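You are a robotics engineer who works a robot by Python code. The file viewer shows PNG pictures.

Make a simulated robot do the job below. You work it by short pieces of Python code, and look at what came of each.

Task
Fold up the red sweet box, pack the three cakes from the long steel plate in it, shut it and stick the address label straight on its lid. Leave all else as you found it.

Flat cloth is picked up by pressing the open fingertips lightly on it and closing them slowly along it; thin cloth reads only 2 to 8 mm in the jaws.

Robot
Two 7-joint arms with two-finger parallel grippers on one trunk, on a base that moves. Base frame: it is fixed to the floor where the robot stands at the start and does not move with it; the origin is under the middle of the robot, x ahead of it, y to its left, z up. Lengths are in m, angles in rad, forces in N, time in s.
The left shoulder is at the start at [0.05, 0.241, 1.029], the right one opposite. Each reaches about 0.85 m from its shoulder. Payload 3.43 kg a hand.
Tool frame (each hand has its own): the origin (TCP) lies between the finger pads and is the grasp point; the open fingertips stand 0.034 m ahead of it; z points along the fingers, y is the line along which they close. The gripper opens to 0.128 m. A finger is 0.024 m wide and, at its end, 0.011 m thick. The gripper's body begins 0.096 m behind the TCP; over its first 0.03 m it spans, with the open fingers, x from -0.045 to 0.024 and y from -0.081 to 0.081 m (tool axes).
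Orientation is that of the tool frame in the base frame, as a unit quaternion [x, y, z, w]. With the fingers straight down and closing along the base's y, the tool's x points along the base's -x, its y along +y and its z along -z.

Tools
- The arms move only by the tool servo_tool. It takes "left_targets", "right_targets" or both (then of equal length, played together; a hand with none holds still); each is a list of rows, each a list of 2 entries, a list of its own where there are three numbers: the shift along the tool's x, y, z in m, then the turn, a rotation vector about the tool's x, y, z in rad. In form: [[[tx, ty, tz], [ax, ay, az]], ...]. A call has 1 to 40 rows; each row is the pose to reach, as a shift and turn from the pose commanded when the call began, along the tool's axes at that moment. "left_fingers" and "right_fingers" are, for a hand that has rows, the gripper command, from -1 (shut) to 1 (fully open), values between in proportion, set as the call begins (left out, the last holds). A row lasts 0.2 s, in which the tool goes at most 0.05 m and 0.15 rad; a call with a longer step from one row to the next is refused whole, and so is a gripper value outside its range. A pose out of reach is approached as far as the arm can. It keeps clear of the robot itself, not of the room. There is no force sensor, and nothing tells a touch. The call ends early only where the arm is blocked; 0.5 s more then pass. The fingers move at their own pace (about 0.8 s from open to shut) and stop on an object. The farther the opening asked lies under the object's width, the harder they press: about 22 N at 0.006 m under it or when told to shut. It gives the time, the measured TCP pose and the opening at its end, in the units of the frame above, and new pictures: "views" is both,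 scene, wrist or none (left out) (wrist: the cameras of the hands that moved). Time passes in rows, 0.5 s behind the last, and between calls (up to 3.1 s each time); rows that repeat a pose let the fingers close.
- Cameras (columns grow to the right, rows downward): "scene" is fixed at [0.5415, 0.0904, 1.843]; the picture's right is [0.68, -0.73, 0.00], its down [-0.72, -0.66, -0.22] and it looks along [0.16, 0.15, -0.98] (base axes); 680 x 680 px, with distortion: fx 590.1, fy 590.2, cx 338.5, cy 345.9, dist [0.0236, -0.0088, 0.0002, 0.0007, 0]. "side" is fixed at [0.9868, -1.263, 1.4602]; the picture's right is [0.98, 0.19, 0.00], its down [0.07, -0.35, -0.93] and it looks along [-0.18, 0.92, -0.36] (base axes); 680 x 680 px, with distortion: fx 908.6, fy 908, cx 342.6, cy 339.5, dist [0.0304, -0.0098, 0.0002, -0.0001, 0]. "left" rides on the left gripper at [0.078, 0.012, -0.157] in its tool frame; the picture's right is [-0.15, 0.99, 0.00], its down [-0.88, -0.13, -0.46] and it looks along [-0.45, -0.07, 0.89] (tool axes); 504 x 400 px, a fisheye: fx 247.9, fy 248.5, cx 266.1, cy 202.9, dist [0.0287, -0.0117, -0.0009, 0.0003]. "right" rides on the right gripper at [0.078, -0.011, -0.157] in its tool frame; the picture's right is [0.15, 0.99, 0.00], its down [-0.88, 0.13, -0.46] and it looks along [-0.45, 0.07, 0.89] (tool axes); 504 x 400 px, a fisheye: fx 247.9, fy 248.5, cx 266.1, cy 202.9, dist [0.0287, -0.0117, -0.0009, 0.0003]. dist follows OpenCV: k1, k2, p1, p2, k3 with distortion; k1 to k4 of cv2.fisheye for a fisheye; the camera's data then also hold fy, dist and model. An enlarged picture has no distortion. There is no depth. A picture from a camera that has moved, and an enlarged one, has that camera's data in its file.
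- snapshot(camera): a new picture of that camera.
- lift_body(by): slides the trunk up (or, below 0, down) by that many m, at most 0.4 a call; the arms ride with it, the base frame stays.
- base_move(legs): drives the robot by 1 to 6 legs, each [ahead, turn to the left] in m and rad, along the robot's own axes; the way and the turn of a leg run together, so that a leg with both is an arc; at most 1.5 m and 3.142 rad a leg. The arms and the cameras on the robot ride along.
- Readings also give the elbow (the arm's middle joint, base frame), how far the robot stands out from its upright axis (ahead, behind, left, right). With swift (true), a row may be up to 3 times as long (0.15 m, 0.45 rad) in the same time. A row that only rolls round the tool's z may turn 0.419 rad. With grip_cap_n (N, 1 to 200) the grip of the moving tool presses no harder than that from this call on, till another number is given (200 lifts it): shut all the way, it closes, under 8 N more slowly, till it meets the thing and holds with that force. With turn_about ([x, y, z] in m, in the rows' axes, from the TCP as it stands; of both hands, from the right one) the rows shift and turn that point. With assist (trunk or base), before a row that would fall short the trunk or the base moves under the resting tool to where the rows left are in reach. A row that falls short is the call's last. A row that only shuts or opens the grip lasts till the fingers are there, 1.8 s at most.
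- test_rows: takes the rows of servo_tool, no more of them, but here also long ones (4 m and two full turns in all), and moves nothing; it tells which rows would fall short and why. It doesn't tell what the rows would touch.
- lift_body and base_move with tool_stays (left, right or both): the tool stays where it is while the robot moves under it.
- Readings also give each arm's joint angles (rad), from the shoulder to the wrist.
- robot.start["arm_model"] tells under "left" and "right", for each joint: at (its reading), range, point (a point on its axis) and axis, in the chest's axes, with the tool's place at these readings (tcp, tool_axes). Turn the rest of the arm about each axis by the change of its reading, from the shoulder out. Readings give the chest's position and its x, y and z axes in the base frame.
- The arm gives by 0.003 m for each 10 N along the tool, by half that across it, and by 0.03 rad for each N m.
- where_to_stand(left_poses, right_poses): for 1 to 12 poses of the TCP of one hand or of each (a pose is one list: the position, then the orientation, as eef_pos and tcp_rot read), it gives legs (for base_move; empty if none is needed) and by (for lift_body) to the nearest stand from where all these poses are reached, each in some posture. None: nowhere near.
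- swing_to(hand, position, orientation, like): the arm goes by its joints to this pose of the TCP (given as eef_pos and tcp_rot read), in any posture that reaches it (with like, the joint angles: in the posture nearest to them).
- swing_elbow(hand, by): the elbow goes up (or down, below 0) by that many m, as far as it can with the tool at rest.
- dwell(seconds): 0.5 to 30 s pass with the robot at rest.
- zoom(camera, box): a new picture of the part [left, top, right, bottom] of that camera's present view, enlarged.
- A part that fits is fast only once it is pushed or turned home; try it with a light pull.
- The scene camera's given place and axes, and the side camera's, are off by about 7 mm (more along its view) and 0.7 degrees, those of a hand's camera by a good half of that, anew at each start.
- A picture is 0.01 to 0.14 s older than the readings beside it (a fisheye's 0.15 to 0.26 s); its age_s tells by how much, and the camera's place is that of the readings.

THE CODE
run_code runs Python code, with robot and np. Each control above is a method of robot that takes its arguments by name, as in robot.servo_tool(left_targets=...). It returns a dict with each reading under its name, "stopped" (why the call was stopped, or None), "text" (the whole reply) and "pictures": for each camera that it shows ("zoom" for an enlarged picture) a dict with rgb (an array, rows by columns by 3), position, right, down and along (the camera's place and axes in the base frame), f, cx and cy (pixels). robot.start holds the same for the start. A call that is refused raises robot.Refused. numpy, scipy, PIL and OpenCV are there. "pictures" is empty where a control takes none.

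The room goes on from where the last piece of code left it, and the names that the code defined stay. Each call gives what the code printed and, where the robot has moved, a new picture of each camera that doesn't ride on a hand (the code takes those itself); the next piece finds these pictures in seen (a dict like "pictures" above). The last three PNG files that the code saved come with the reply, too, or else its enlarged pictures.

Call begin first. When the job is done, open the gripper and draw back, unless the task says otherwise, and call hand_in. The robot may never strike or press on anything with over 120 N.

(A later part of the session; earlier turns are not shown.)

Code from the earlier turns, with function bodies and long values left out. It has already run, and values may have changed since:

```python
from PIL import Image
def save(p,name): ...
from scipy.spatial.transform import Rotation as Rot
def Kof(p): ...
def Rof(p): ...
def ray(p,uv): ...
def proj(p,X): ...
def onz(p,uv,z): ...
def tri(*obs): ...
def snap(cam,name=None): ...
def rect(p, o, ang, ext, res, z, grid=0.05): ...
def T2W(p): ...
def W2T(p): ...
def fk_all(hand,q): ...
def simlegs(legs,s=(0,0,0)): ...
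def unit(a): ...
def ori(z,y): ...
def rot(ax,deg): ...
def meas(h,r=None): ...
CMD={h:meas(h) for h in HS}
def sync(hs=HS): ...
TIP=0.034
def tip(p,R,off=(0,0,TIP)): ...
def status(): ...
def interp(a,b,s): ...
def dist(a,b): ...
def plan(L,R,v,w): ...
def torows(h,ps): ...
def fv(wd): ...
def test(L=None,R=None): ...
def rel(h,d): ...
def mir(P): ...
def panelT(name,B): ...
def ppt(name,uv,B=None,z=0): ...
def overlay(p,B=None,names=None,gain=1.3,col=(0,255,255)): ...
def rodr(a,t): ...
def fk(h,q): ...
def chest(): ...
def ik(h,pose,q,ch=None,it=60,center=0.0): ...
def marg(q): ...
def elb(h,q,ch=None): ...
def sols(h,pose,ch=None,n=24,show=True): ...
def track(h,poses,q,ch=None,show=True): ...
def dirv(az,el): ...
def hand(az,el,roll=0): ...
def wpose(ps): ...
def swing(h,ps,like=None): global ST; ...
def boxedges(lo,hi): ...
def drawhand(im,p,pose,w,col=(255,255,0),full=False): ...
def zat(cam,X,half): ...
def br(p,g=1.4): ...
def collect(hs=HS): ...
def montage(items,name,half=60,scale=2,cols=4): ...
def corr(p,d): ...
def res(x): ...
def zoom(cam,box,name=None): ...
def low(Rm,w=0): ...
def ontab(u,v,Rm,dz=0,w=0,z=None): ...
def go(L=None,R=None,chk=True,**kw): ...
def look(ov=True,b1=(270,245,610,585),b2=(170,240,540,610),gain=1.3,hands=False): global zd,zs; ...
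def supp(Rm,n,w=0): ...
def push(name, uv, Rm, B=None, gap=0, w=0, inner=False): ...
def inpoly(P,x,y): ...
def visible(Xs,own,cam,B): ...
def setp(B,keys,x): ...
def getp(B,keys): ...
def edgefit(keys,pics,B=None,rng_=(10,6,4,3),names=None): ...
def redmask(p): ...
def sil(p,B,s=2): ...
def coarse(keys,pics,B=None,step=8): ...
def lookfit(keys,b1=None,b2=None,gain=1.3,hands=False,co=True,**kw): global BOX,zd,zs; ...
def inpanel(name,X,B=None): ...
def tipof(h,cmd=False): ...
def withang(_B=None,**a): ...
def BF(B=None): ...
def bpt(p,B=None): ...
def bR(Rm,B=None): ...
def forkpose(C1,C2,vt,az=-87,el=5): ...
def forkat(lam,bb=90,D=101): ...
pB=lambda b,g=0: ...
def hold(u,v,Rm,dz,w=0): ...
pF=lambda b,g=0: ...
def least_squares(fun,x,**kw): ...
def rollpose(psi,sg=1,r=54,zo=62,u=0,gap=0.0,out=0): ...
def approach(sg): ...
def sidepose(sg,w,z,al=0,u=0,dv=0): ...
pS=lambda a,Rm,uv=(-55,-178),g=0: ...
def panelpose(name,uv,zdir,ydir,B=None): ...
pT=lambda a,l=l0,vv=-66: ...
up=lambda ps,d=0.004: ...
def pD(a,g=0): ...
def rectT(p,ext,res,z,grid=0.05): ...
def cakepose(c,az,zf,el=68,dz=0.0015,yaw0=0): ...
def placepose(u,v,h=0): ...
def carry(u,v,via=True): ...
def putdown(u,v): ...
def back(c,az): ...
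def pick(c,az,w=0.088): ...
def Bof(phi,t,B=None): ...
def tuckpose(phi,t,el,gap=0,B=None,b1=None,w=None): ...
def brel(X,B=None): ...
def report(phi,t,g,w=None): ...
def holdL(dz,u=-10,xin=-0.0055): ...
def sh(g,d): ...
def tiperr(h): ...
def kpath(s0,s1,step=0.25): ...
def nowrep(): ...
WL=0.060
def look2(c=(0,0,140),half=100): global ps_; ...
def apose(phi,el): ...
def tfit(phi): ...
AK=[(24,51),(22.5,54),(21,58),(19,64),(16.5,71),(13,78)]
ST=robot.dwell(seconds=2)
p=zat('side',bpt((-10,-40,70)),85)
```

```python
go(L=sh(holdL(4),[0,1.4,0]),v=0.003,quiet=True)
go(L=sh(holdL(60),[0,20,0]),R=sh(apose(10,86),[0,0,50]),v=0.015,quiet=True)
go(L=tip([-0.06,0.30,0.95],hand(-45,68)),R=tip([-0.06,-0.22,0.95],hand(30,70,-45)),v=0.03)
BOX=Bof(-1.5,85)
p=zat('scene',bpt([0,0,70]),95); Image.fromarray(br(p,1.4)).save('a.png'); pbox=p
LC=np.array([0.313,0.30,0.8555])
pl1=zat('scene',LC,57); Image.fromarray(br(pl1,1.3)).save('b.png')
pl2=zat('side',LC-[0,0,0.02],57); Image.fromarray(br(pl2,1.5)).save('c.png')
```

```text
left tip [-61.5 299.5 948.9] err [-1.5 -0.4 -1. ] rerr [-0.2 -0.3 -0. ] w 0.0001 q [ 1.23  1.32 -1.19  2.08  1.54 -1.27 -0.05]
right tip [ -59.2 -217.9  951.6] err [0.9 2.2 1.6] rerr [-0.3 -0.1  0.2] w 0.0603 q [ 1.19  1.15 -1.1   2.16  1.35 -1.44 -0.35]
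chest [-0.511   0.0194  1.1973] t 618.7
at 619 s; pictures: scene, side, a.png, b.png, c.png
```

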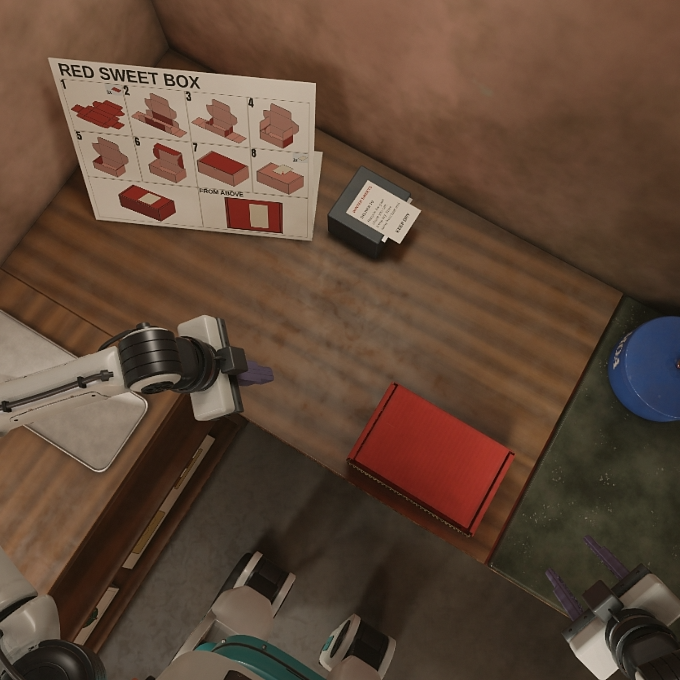

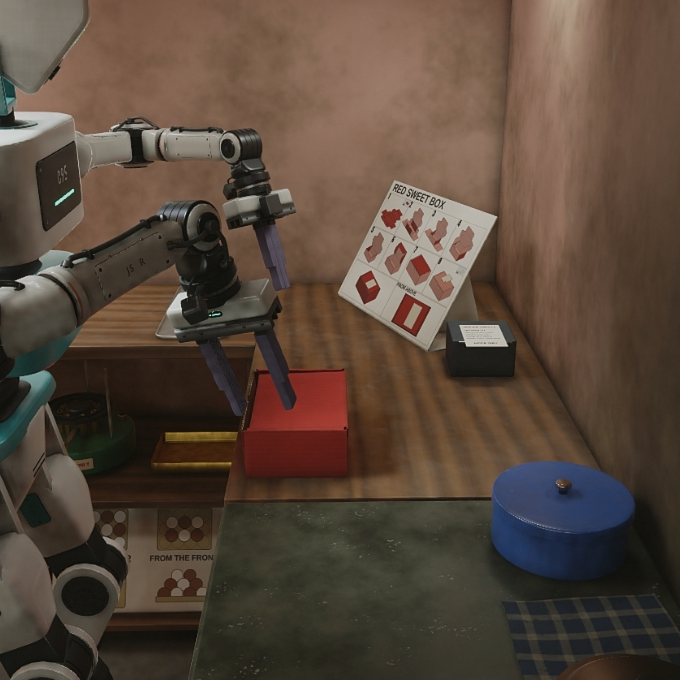

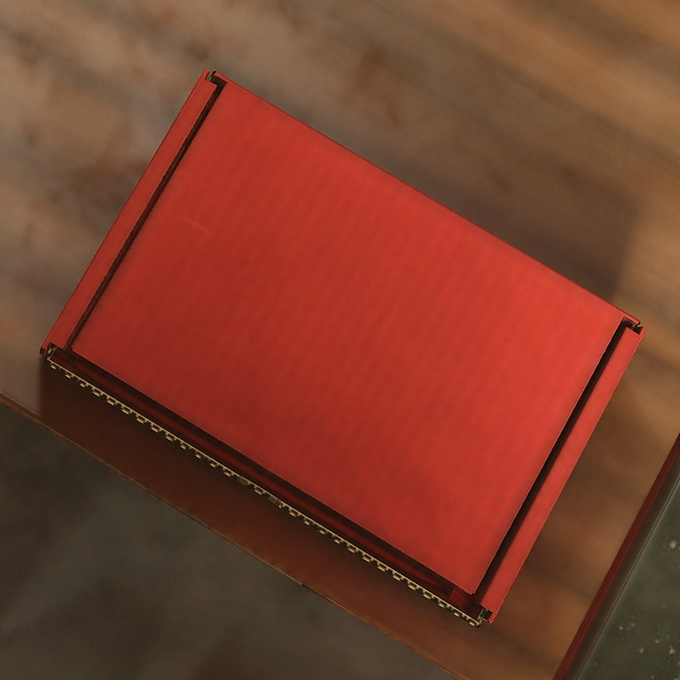

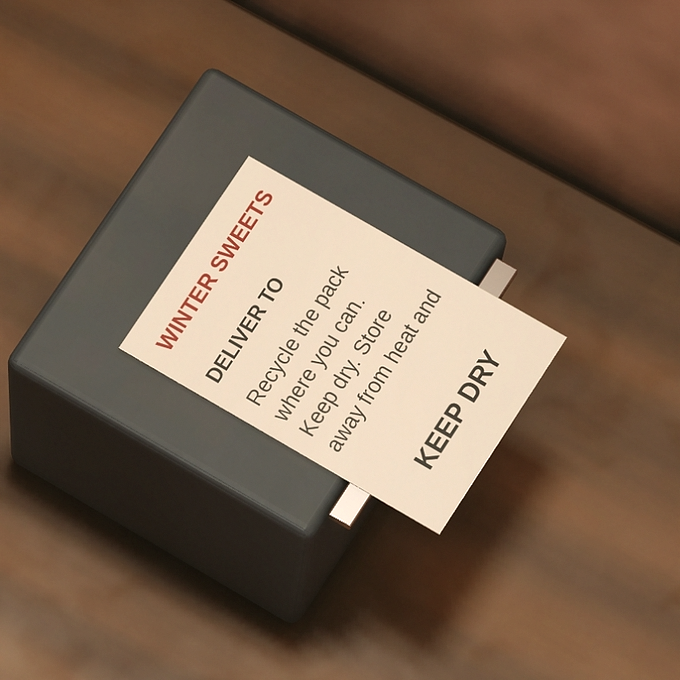

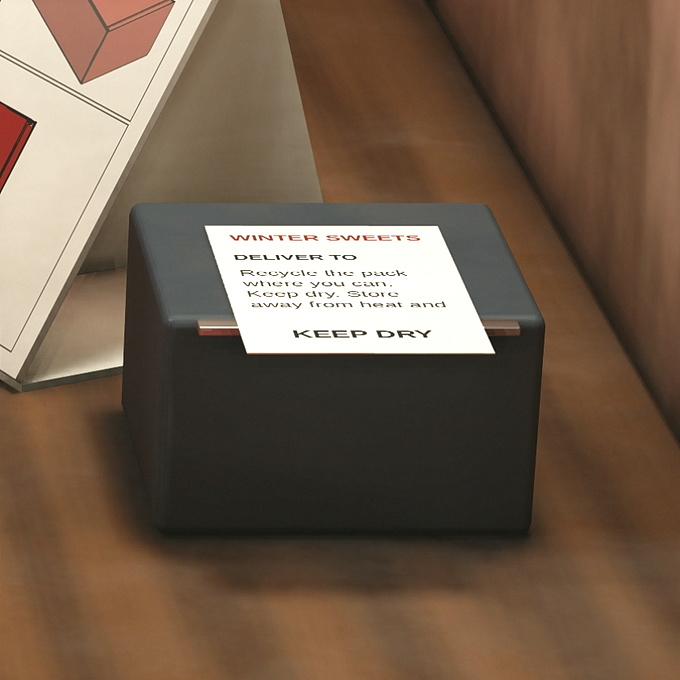

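```python
def T3(a,b):
    X,e=tri((pl1,a),(pl2,b)); return (W2T(X)*1000).round(1),e
lab=[((119.5,347.5),(205,225.5)),((248.5,156),(439,225.5)),((567,337),(496.5,353.5)),((440,535),(246,353.5))]
for a,b in lab: print('label',*T3(a,b))
print('bar near',*T3((349,526),(199,329))); print('bar far',*T3((517,269),(520,329)))
print('bar near back',*T3((329,515),(198,320)))
for a,b in lab: print((W2T(onz(pl1,a,0.8555))*1000).round(1))
for a in [(226,82),(620,318),(474,594),(73,349)]: print('lid',brel(W2T(onz(pbox,a,0.7834+0.076))).round(1))
print(ST['text'][-900:])
```

```text
label [276.  356.5 855.5] [0.0003, 0.0003]
label [352.  355.4 855.3] [0.0001, 0.0001]
label [349.9 241.4 855.1] [0.0002, 0.0002]
label [273.5 242.4 855.3] [0.0004, 0.0004]
bar near [262.5 267.6 853.7] [0.0004, 0.0004]
bar far [362.  265.8 853.8] [0.0005, 0.0005]
bar near back [262.7 274.5 853.9] [0.0, 0.0]
[276.4 356.6 855.5]
[352.  355.4 855.5]
[349.9 241.3 855.5]
[273.8 242.4 855.5]
lid [ 76.2 105.5  76. ]
lid [  74.8 -104.3   76. ]
lid [ -67.2 -104.8   76. ]
lid [-67.5 103.8  76. ]
time: 618.7
left_eef_pos: [0.5631, 0.2939, 0.9804]
left_tcp_rot: [0.281, 0.94, -0.055, 0.186]
left_grip_width: 0.0001
left_joint angles: [1.234, 1.323, -1.187, 2.077, 1.543, -1.267, -0.052]
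left_elbow: [0.2179, 0.4771, 1.1727]
right_eef_pos: [0.6728, -0.2269, 0.9836]
right_tcp_rot: [-0.678, 0.714, -0.007, 0.173]
right_grip_width: 0.0603
right_joint angles: [1.189, 1.148, -1.103, 2.159, 1.354, -1.436, -0.347]
right_elbow: [0.4829, -0.546, 1.1522]
left joints allow a turn about the tool's z of: [2.967, -2.967]
right joints allow a turn about the tool's z of: [3.316, -2.618]
trunk travel left (down, up): [-0.369, 0.032]
robot x, y, heading: [0.1899, -0.0813, 0.205]
stands out: [0.492, 0.28, 0.603, 0.585]
chest position: [0.1908, -0.079, 1.1973]
chest axes: [[0.9785, 0.2061, -0.0002], [-0.2061, 0.9785, -0.0001], [0.0002, 0.0001, 1.0]]
at 619 s; pictures: none, as the robot has not moved
```

```python
go(L=sh(CMD['left'],[0,0,110]),R=sh(CMD['right'],[0,0,110]),v=0.03,quiet=True)
ST=robot.lift_body(by=-0.12); sync(); print(ST['stopped'],[l for l in ST['text'].split('\n') if 'stands' in l or 'chest pos' in l]); status()
LAZ=-1.1
RL=rot([0,0,1],LAZ)
LE=np.array([0.3118,0.2419,0.8552])   # middle of the free edge
def lpt(a,b,z=0): return LE+RL@np.array([a,b,z])/1000
def pickpose(b=9,z=0,a=12,el=1.0,roll=-90): return tip(lpt(a,b,z),hand(LAZ,el,roll))
for roll in (-90,90):
    print('roll',roll)
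    pl=tip([-0.07,-0.02,0.885],hand(-90,1,roll))
    track('left',[CMD['left'],pickpose(-20,120,a=-100,el=25,roll=roll),pickpose(-20,40,roll=roll),pickpose(roll=roll),pickpose(-20,100,roll=roll),sh(pl,[0,0,60]),pl],np.array(ST['left_joint angles']))
```

```text
None ['stands out: [0.492, 0.28, 0.598, 0.576]', 'chest position: [0.1907, -0.0788, 1.0796]']
left tip [-62.4 299.2 940.2] err [0. 0. 0.] rerr [0. 0. 0.] w 0.0001 q [ 1.46  1.26 -1.07  2.01  1.72 -1.55 -0.01]
right tip [ -59.3 -218.2  942.6] err [ 0.  0. -0.] rerr [0. 0. 0.] w 0.0603 q [ 1.45  1.08 -1.01  2.08  1.58 -1.68 -0.33]
chest [-0.5111  0.0196  1.0796] t 621.9
roll -90
[ 1.49  1.26 -1.09  2.01  1.73 -1.55 -0.02] True marg 0.46 elbow [-0.35  0.55  1.08]
[ 1.05  0.59 -0.81  1.71  0.36 -1.22  2.36] True marg 0.64 elbow [-0.22  0.42  0.96]
[ 0.73  0.06 -0.24  1.06 -0.45 -0.26  2.22] True marg 0.46 elbow [-0.24  0.28  0.86]
[ 0.7   0.05 -0.12  0.95 -0.37 -0.11  2.06] True marg 0.45 elbow [-0.25  0.27  0.86]
[ 0.77  0.03 -0.17  1.18 -0.19 -0.4   1.89] True marg 0.43 elbow [-0.23  0.27  0.87]
[ 1.62  0.79 -2.06  1.79  0.51  0.69  2.42] True marg 0.51 elbow [-0.23  0.47  1.08]
[ 1.44  0.75 -2.01  1.69  0.46  0.73  2.35] True marg 0.55 elbow [-0.23  0.46  1.04]
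roll 90
[ 1.49  1.26 -1.09  2.01  1.73 -1.55 -0.02] True marg 0.46 elbow [-0.35  0.55  1.08]
[ 1.49  0.76 -1.43  1.71  0.53 -1.05 -0.4 ] True marg 0.80 elbow [-0.22  0.46  1.06]
[ 1.06  0.43 -1.22  1.06 -0.62 -0.56  0.2 ] True marg 0.83 elbow [-0.21  0.37  0.94]
[ 0.99  0.42 -1.16  0.95 -0.86 -0.48  0.39] True marg 0.82 elbow [-0.22  0.37  0.93]
[ 1.14  0.48 -1.19  1.18 -0.38 -0.6  -0.03] True marg 0.88 elbow [-0.2   0.39  0.97]
[ 1.    0.82 -1.24  1.79 -0.4   0.66 -0.01] True marg 0.72 elbow [-0.27  0.47  0.96]
[ 0.87  0.77 -1.22  1.69 -0.41  0.72 -0.14] True marg 0.83 elbow [-0.28  0.46  0.93]
at 622 s; pictures: scene, side
```

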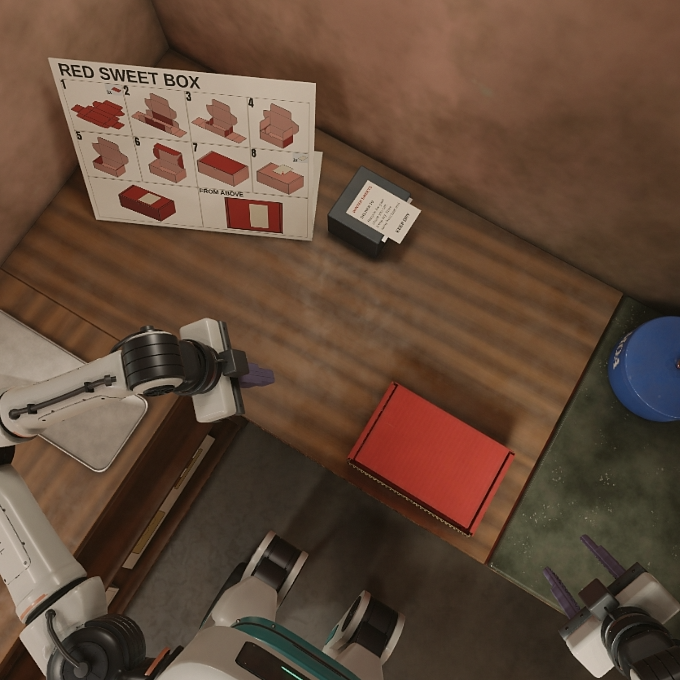

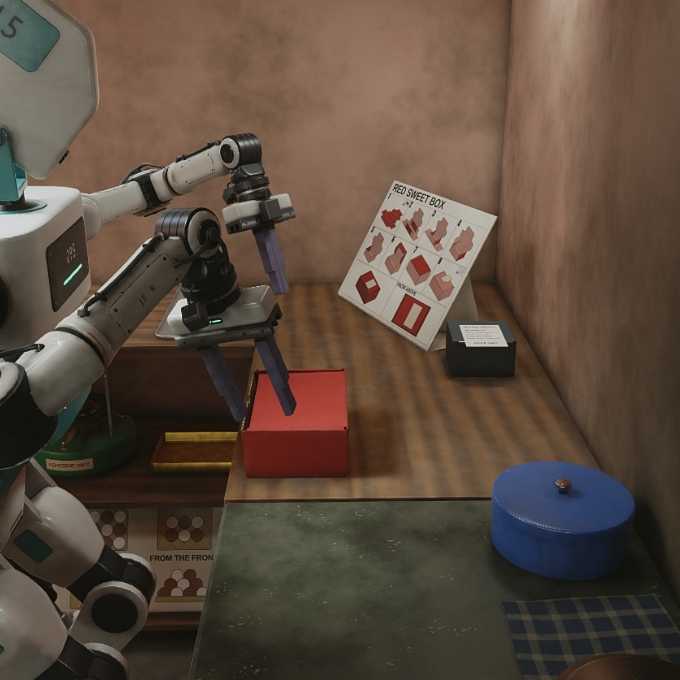

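```python
def pickpose(b=9,z=0,a=12,el=1.0,roll=90): return tip(lpt(a,b,z),hand(LAZ,el,roll))
go(L=[pickpose(0,130,a=-130,el=30),pickpose(-20,35)],lw=0.024,v=0.025)
def lookL(X=None,half=70,gain=1.5,hands=True):
    global qs,qd,qh
    X=tipof('left') if X is None else X
    qs=zat('scene',X,half); qd=zat('side',X,half)
    for p,n in ((qs,'a.png'),(qd,'b.png')):
        im=br(p,gain).copy()
        if hands: drawhand(im,p,meas('left'),ST['left_grip_width'])
        Image.fromarray(im).save(n)
    qh=snap('left'); Image.fromarray(br(qh,1.3)).resize((882,700),Image.LANCZOS).save('c.png')
lookL(np.array([0.22,0.24,0.86]),125)
```

```text
left tip [322.9 220.3 886.5] err [-0.5 -1.4 -3.7] rerr [ 0.2  0.3 -0.1] w 0.0241 q [ 1.05  0.42 -1.22  1.06 -0.63 -0.56  0.2 ]
right tip [ -59.3 -218.2  942.3] err [-0.1  0.  -0.3] rerr [-0.  -0.2 -0.1] w 0.0603 q [ 1.44  1.07 -1.    2.08  1.58 -1.69 -0.33]
chest [-0.5109  0.0196  1.078 ] t 626.2
at 626 s; pictures: scene, side, a.png, b.png, c.png
```

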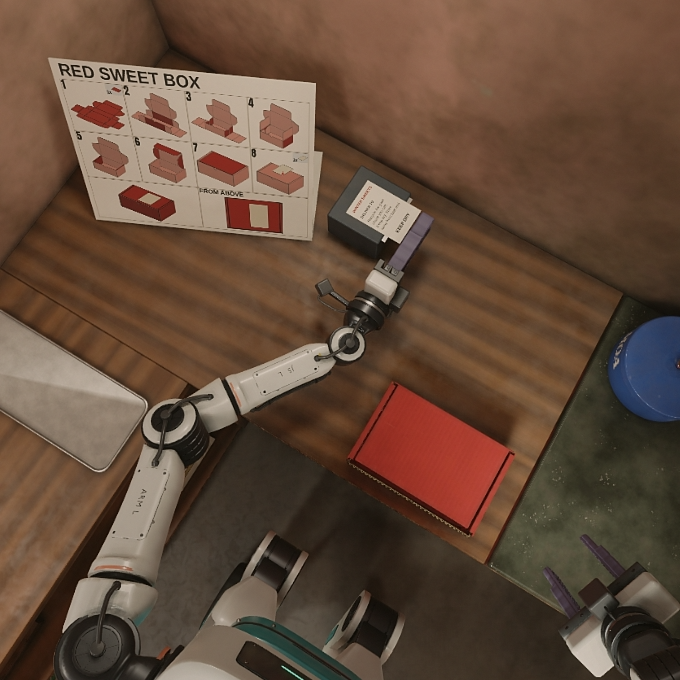

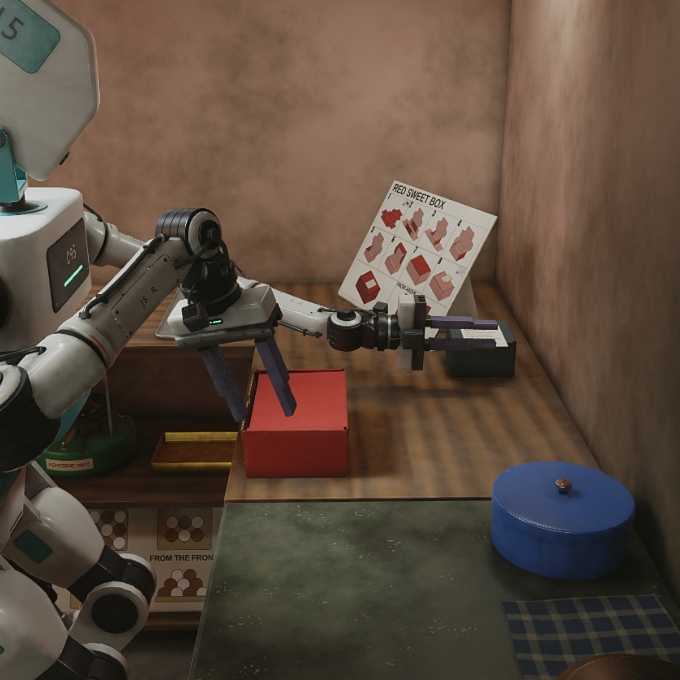

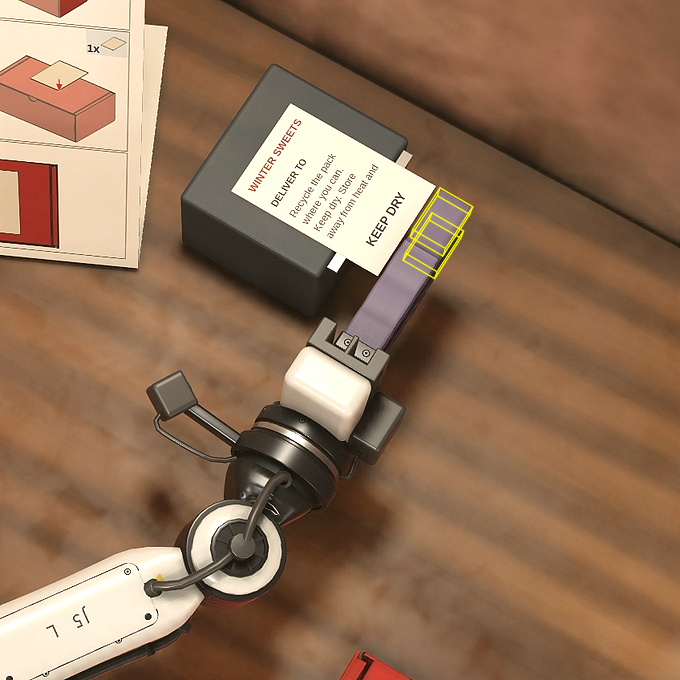

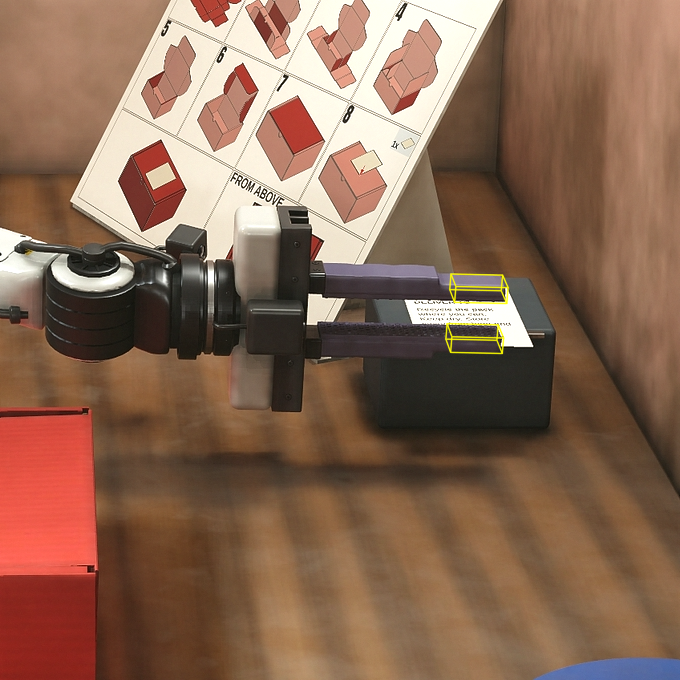

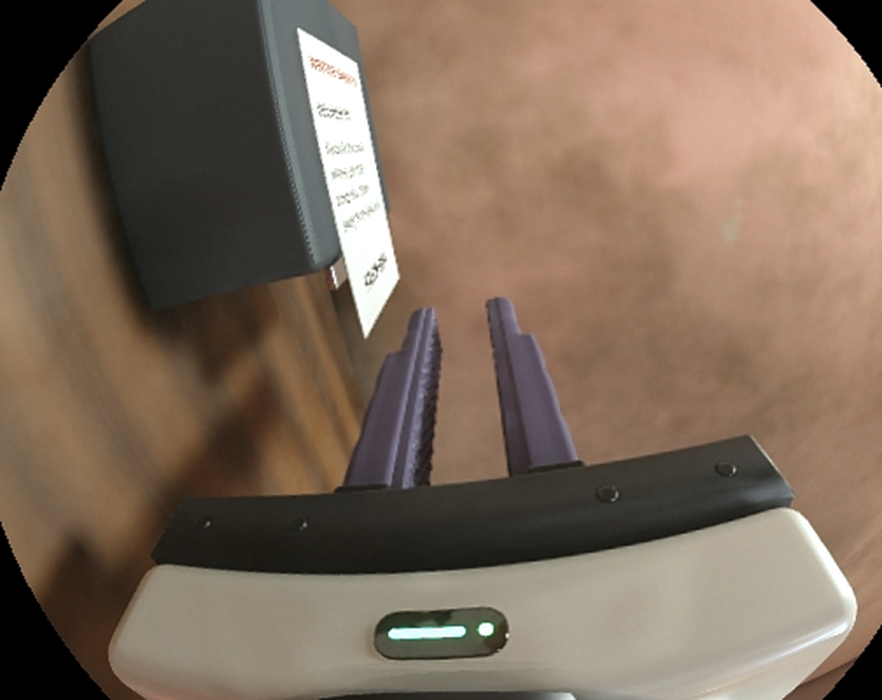

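```python
p,Rm=meas('left')
for y in (0.064,0.068,0.072,-0.064,-0.068,-0.072): print(y,proj(qd,T2W(p+Rm@np.array([-0.02,y,-0.105]))).round(1))
def gofix(h,g,n=2,v=0.004,tol=0.5):
    # go to g, then take out the steady tracking error of the fingertip
    key='L' if h=='left' else 'R'; want=g[0]+g[1][:,2]*TIP
    e=tipof(h)-tipof(h,cmd=True); c=(g[0]-e,g[1])
    go(**{key:c},v=v,quiet=True)
    for i in range(n):
        e=tipof(h)-want
        if np.linalg.norm(e)*1000<tol: break
        c=(c[0]-e*0.8,c[1]); go(**{key:[c,c]},v=v,quiet=True)
    print(h,'off',((tipof(h)-want)*1000).round(1),'rerr',np.round(np.degrees(Rot.from_matrix(meas(h)[1]@g[1].T).as_rotvec()),1))
gofix('left',pickpose(-17,10),v=0.008)
lookL(np.array([0.25,0.24,0.84]),90)
```

```text
0.064 [298.1 226.6]
0.068 [298.4 220.7]
0.072 [298.7 214.8]
-0.064 [288.  410.4]
-0.068 [287.7 416. ]
-0.072 [287.4 421.5]
left off [-1.   1.4 -0.7] rerr [ 0.2  0.4 -0. ]
at 628 s; pictures: scene, side, a.png, b.png, c.png
```

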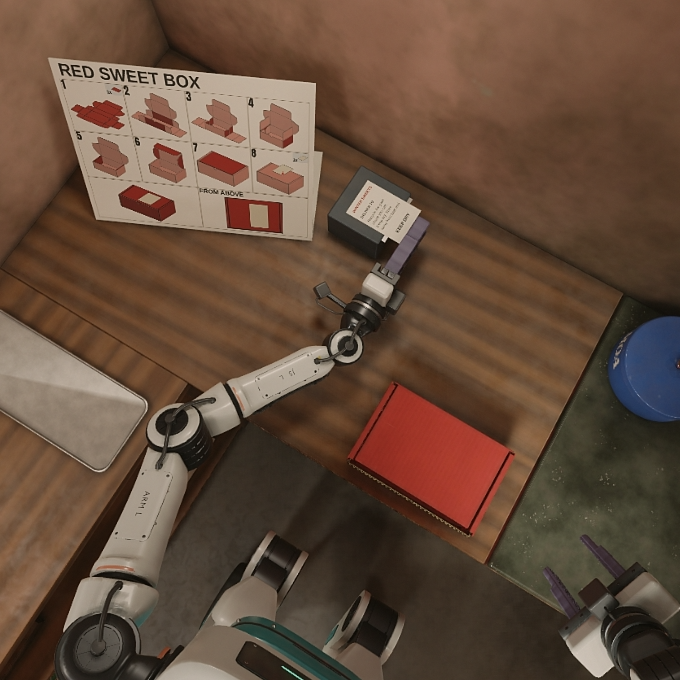

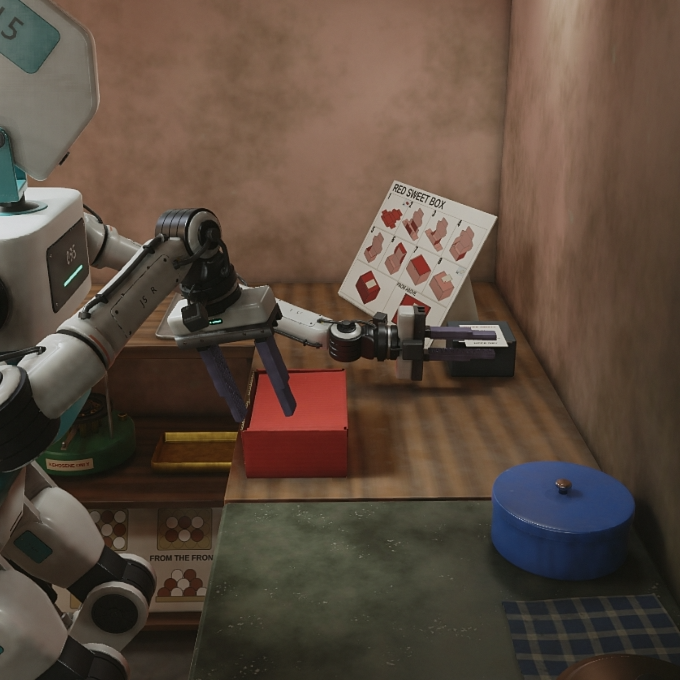

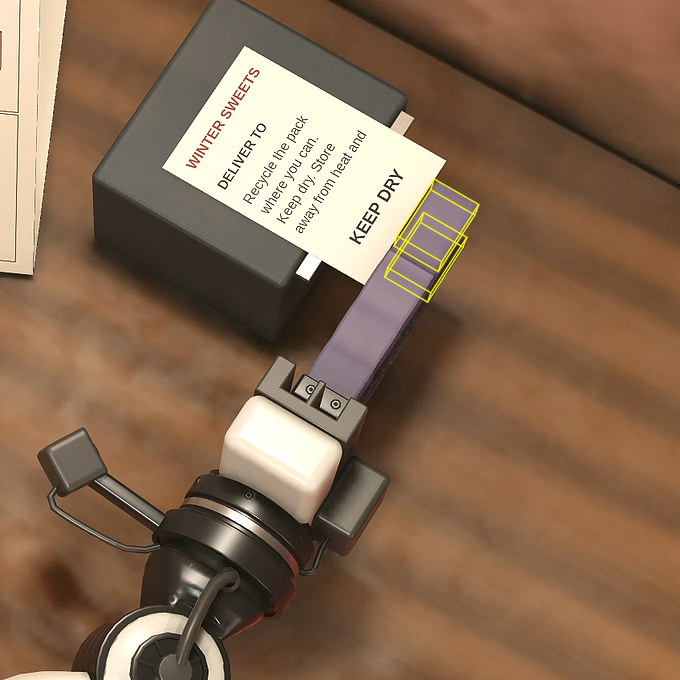

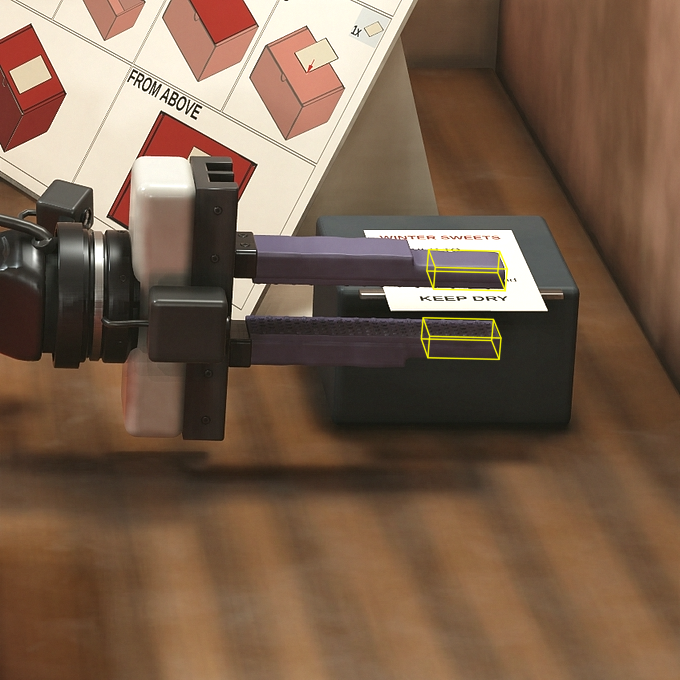

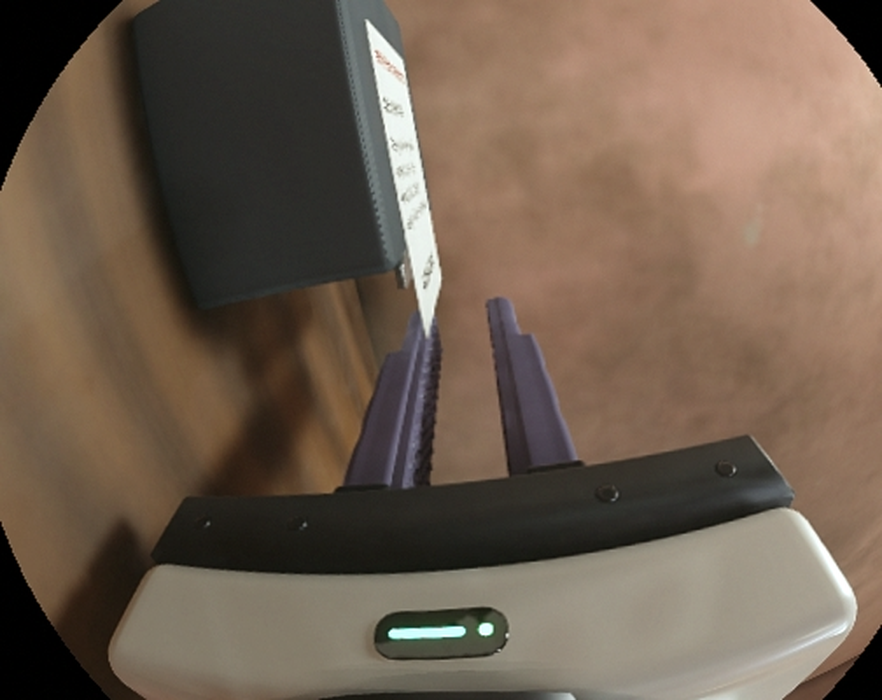

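```python
gofix('left',pickpose(-17,0,el=0.3),v=0.004)
gofix('left',pickpose(7.5,0,el=0.3),v=0.005)
lookL(np.array([0.30,0.27,0.85]),60)
z=zoom('left',(190,110,330,221)); Image.fromarray(br(z,1.2)).save('c.png')
```

```text
left off [ 1.  -0.4  0.2] rerr [ 0.1  0.3 -0.1]
left off [ 0.2 -0.1  0.2] rerr [ 0.1  0.3 -0.1]
at 632 s; pictures: scene, side, a.png, b.png, c.png
```

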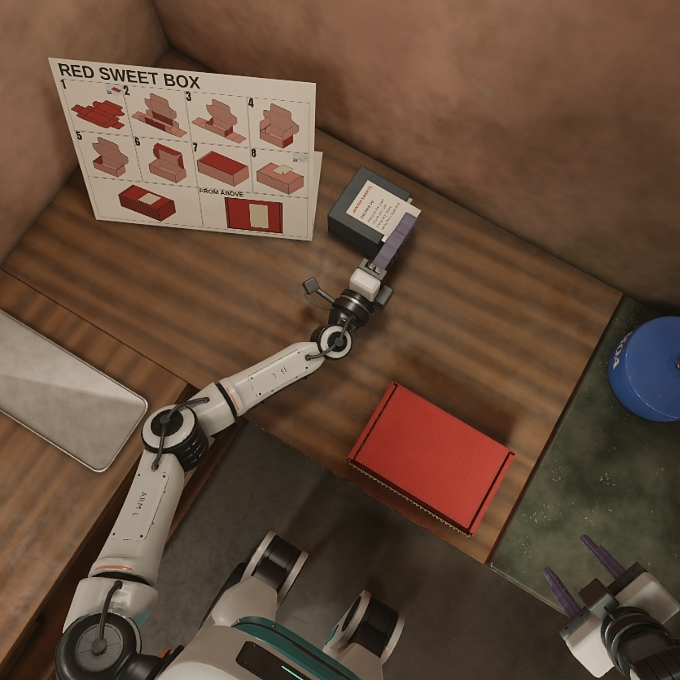

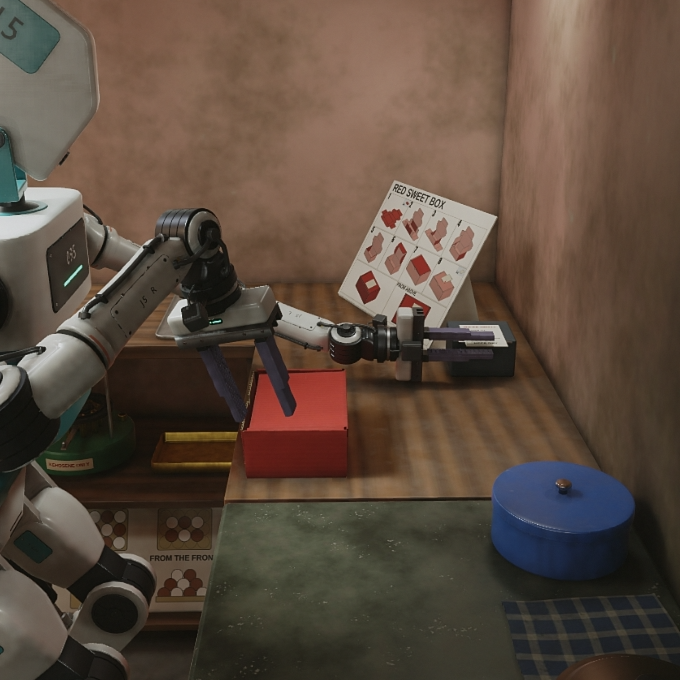

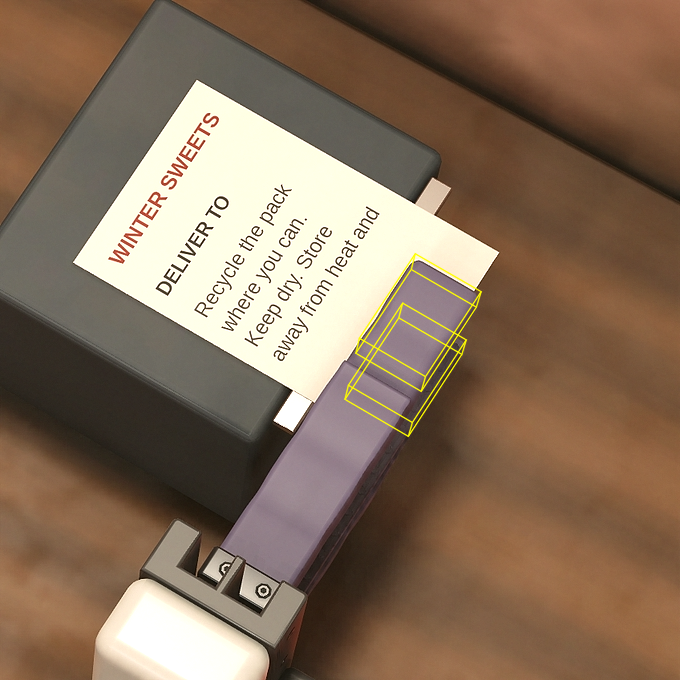

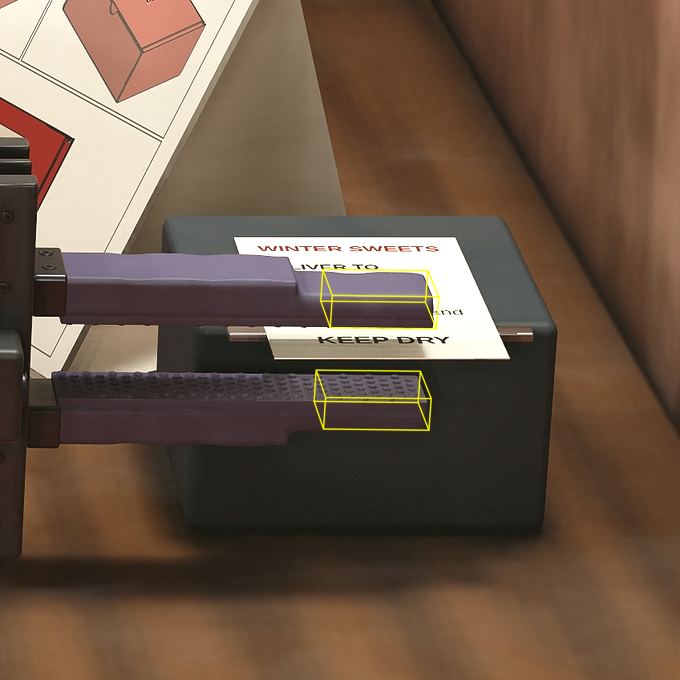

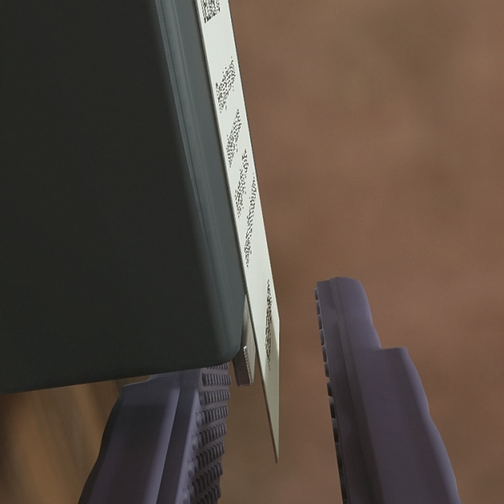

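```python
go(L=[CMD['left']]*4,lw=0.008,quiet=True); ST=robot.dwell(seconds=0.6)
z=zoom('left',(215,140,310,215)); Image.fromarray(br(z,1.2)).save('c.png'); print(ST['left_grip_width'],(tipof('left')-lpt(12,7.5))*1000)
go(L=[CMD['left']]*4,lw=0.0,quiet=True); ST=robot.dwell(seconds=0.8); status()
qs=zat('scene',np.array([0.30,0.27,0.85]),60); Image.fromarray(br(qs,1.1)).save('a.png')
qd=zat('side',np.array([0.30,0.27,0.85]),60); Image.fromarray(br(qd,1.3)).save('b.png')
```

```text
0.0079 [ 0.1795 -0.019   0.1464]
left tip [324.1 249.1 855.4] err [-0.4 -0.4 -1.6] rerr [ 0.3 -0.  -0. ] w 0.0 q [ 0.99  0.42 -1.16  0.95 -0.89 -0.48  0.42]
right tip [ -59.3 -218.2  942.2] err [-0.1 -0.  -0.4] rerr [ 0.1 -0.1  0. ] w 0.0603 q [ 1.44  1.07 -1.    2.08  1.58 -1.69 -0.33]
chest [-0.5107  0.0196  1.0779] t 636.6
at 637 s; pictures: scene, side, c.png, a.png, b.png
```

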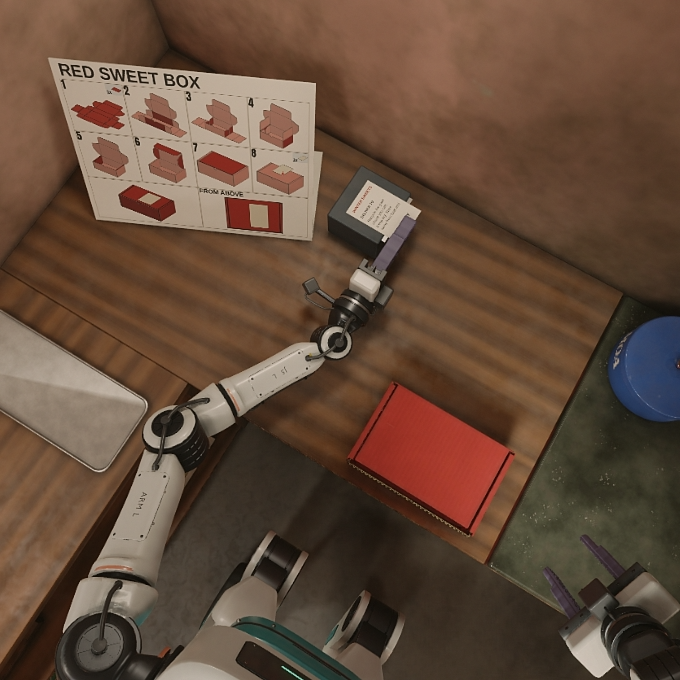

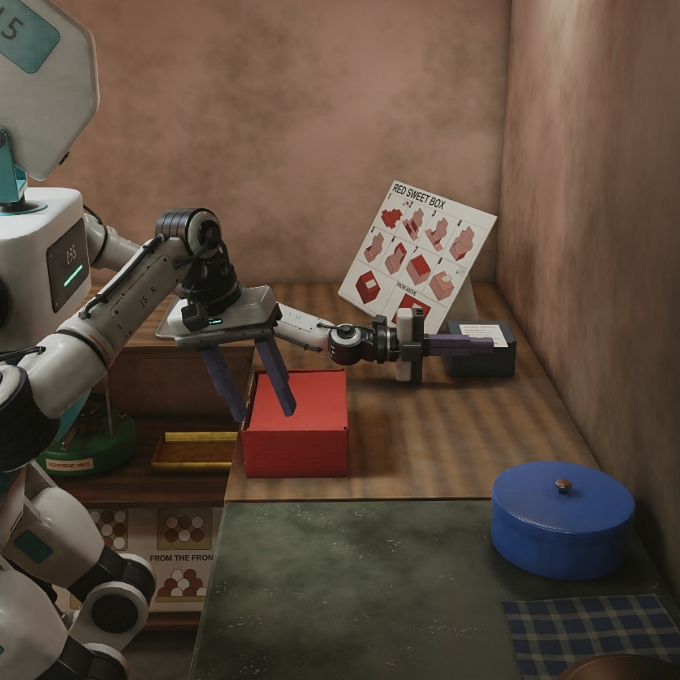

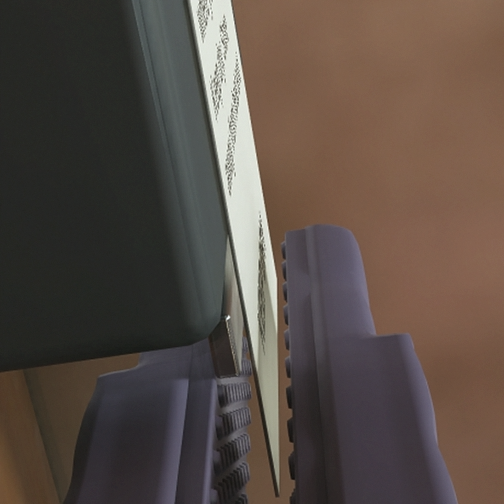

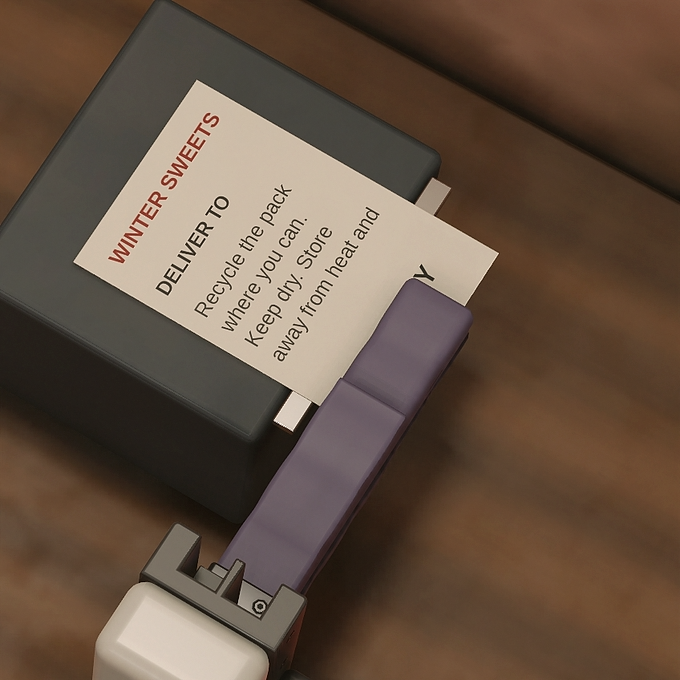

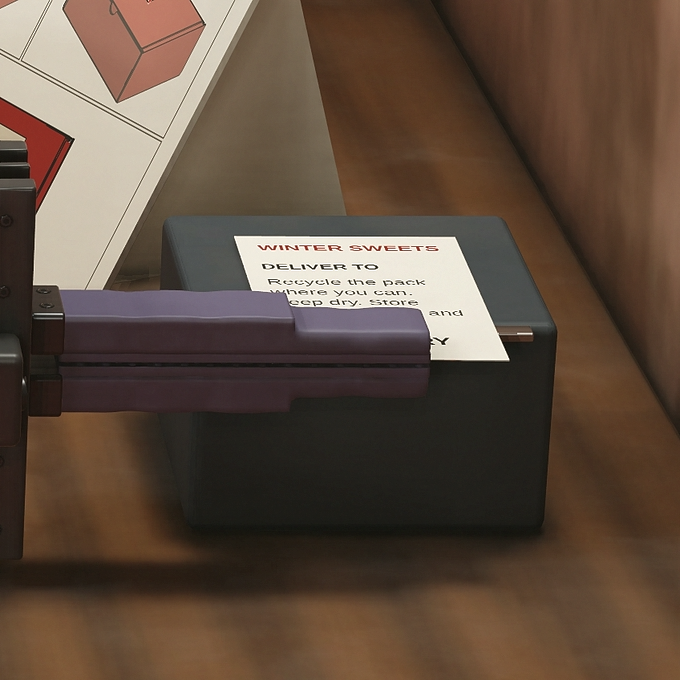

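```python
G0=CMD['left']; M0=meas('left')
def about(g,P,Rr): return (P+Rr@(g[0]-P),Rr@g[1])
def peel(deg,b=114): return about(G0,lpt(0,b),rot(RL[:,0],-deg))
go(L=[peel(1),peel(2),peel(3)],v=0.002,quiet=True); print(tiperr('left'))
z=zoom('left',(150,10,350,250)); Image.fromarray(br(z,1.2)).save('a.png')
go(L=[peel(5),peel(7)],v=0.002,quiet=True); print(tiperr('left'))
z=zoom('left',(150,10,350,250)); Image.fromarray(br(z,1.2)).save('c.png')
qd=zat('side',np.array([0.30,0.27,0.85]),60); Image.fromarray(br(qd,1.3)).save('b.png')
```

```text
[ 0.1 -1.3 -1.2]
[-0.4 -0.9 -3.3]
at 639 s; pictures: scene, side, a.png, c.png, b.png
```

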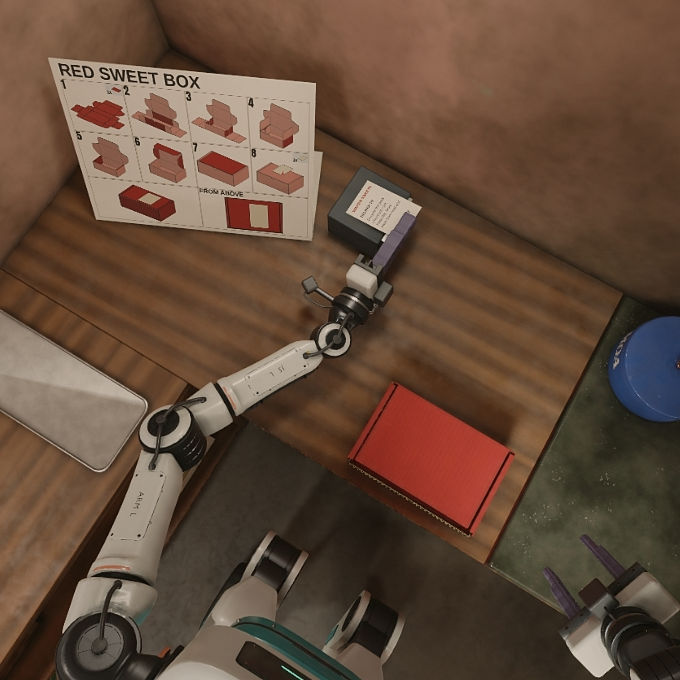

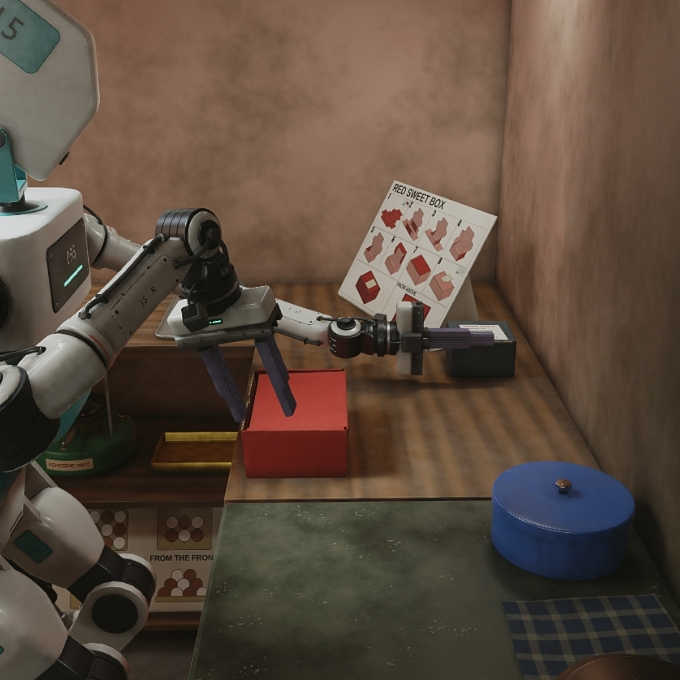

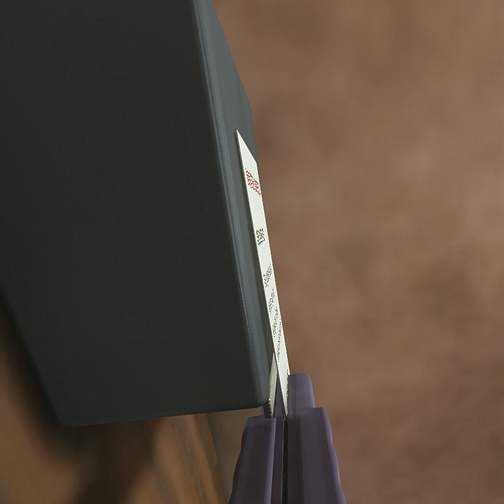

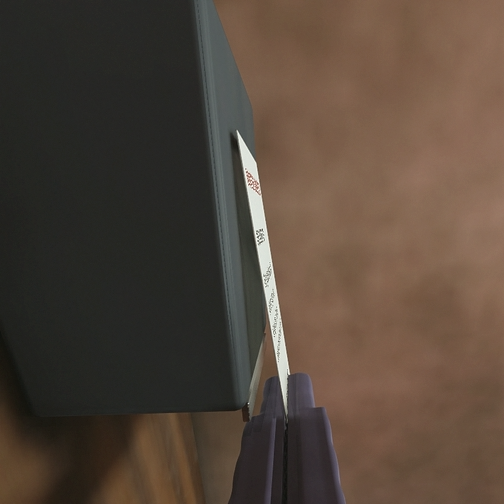

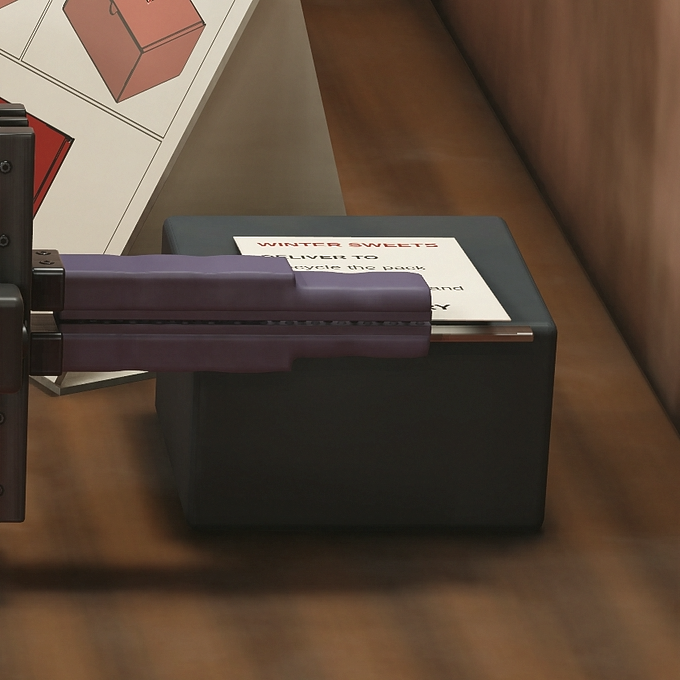

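```python
go(L=sh(peel(7),[0,0,6]),v=0.002,quiet=True); print(tiperr('left'))
z=zoom('left',(150,10,350,250)); Image.fromarray(br(z,1.2)).save('c.png')
go(L=sh(peel(7),[0,0,30]),v=0.006,quiet=True); print(tiperr('left'))
z=zoom('left',(150,10,350,250)); Image.fromarray(br(z,1.2)).save('a.png')
qd=zat('side',np.array([0.30,0.27,0.87]),60); Image.fromarray(br(qd,1.3)).save('b.png')
```

```text
[-1.4 -0.7 -2.2]
[-0.7 -1.4 -1.4]
at 641 s; pictures: scene, side, c.png, a.png, b.png
```

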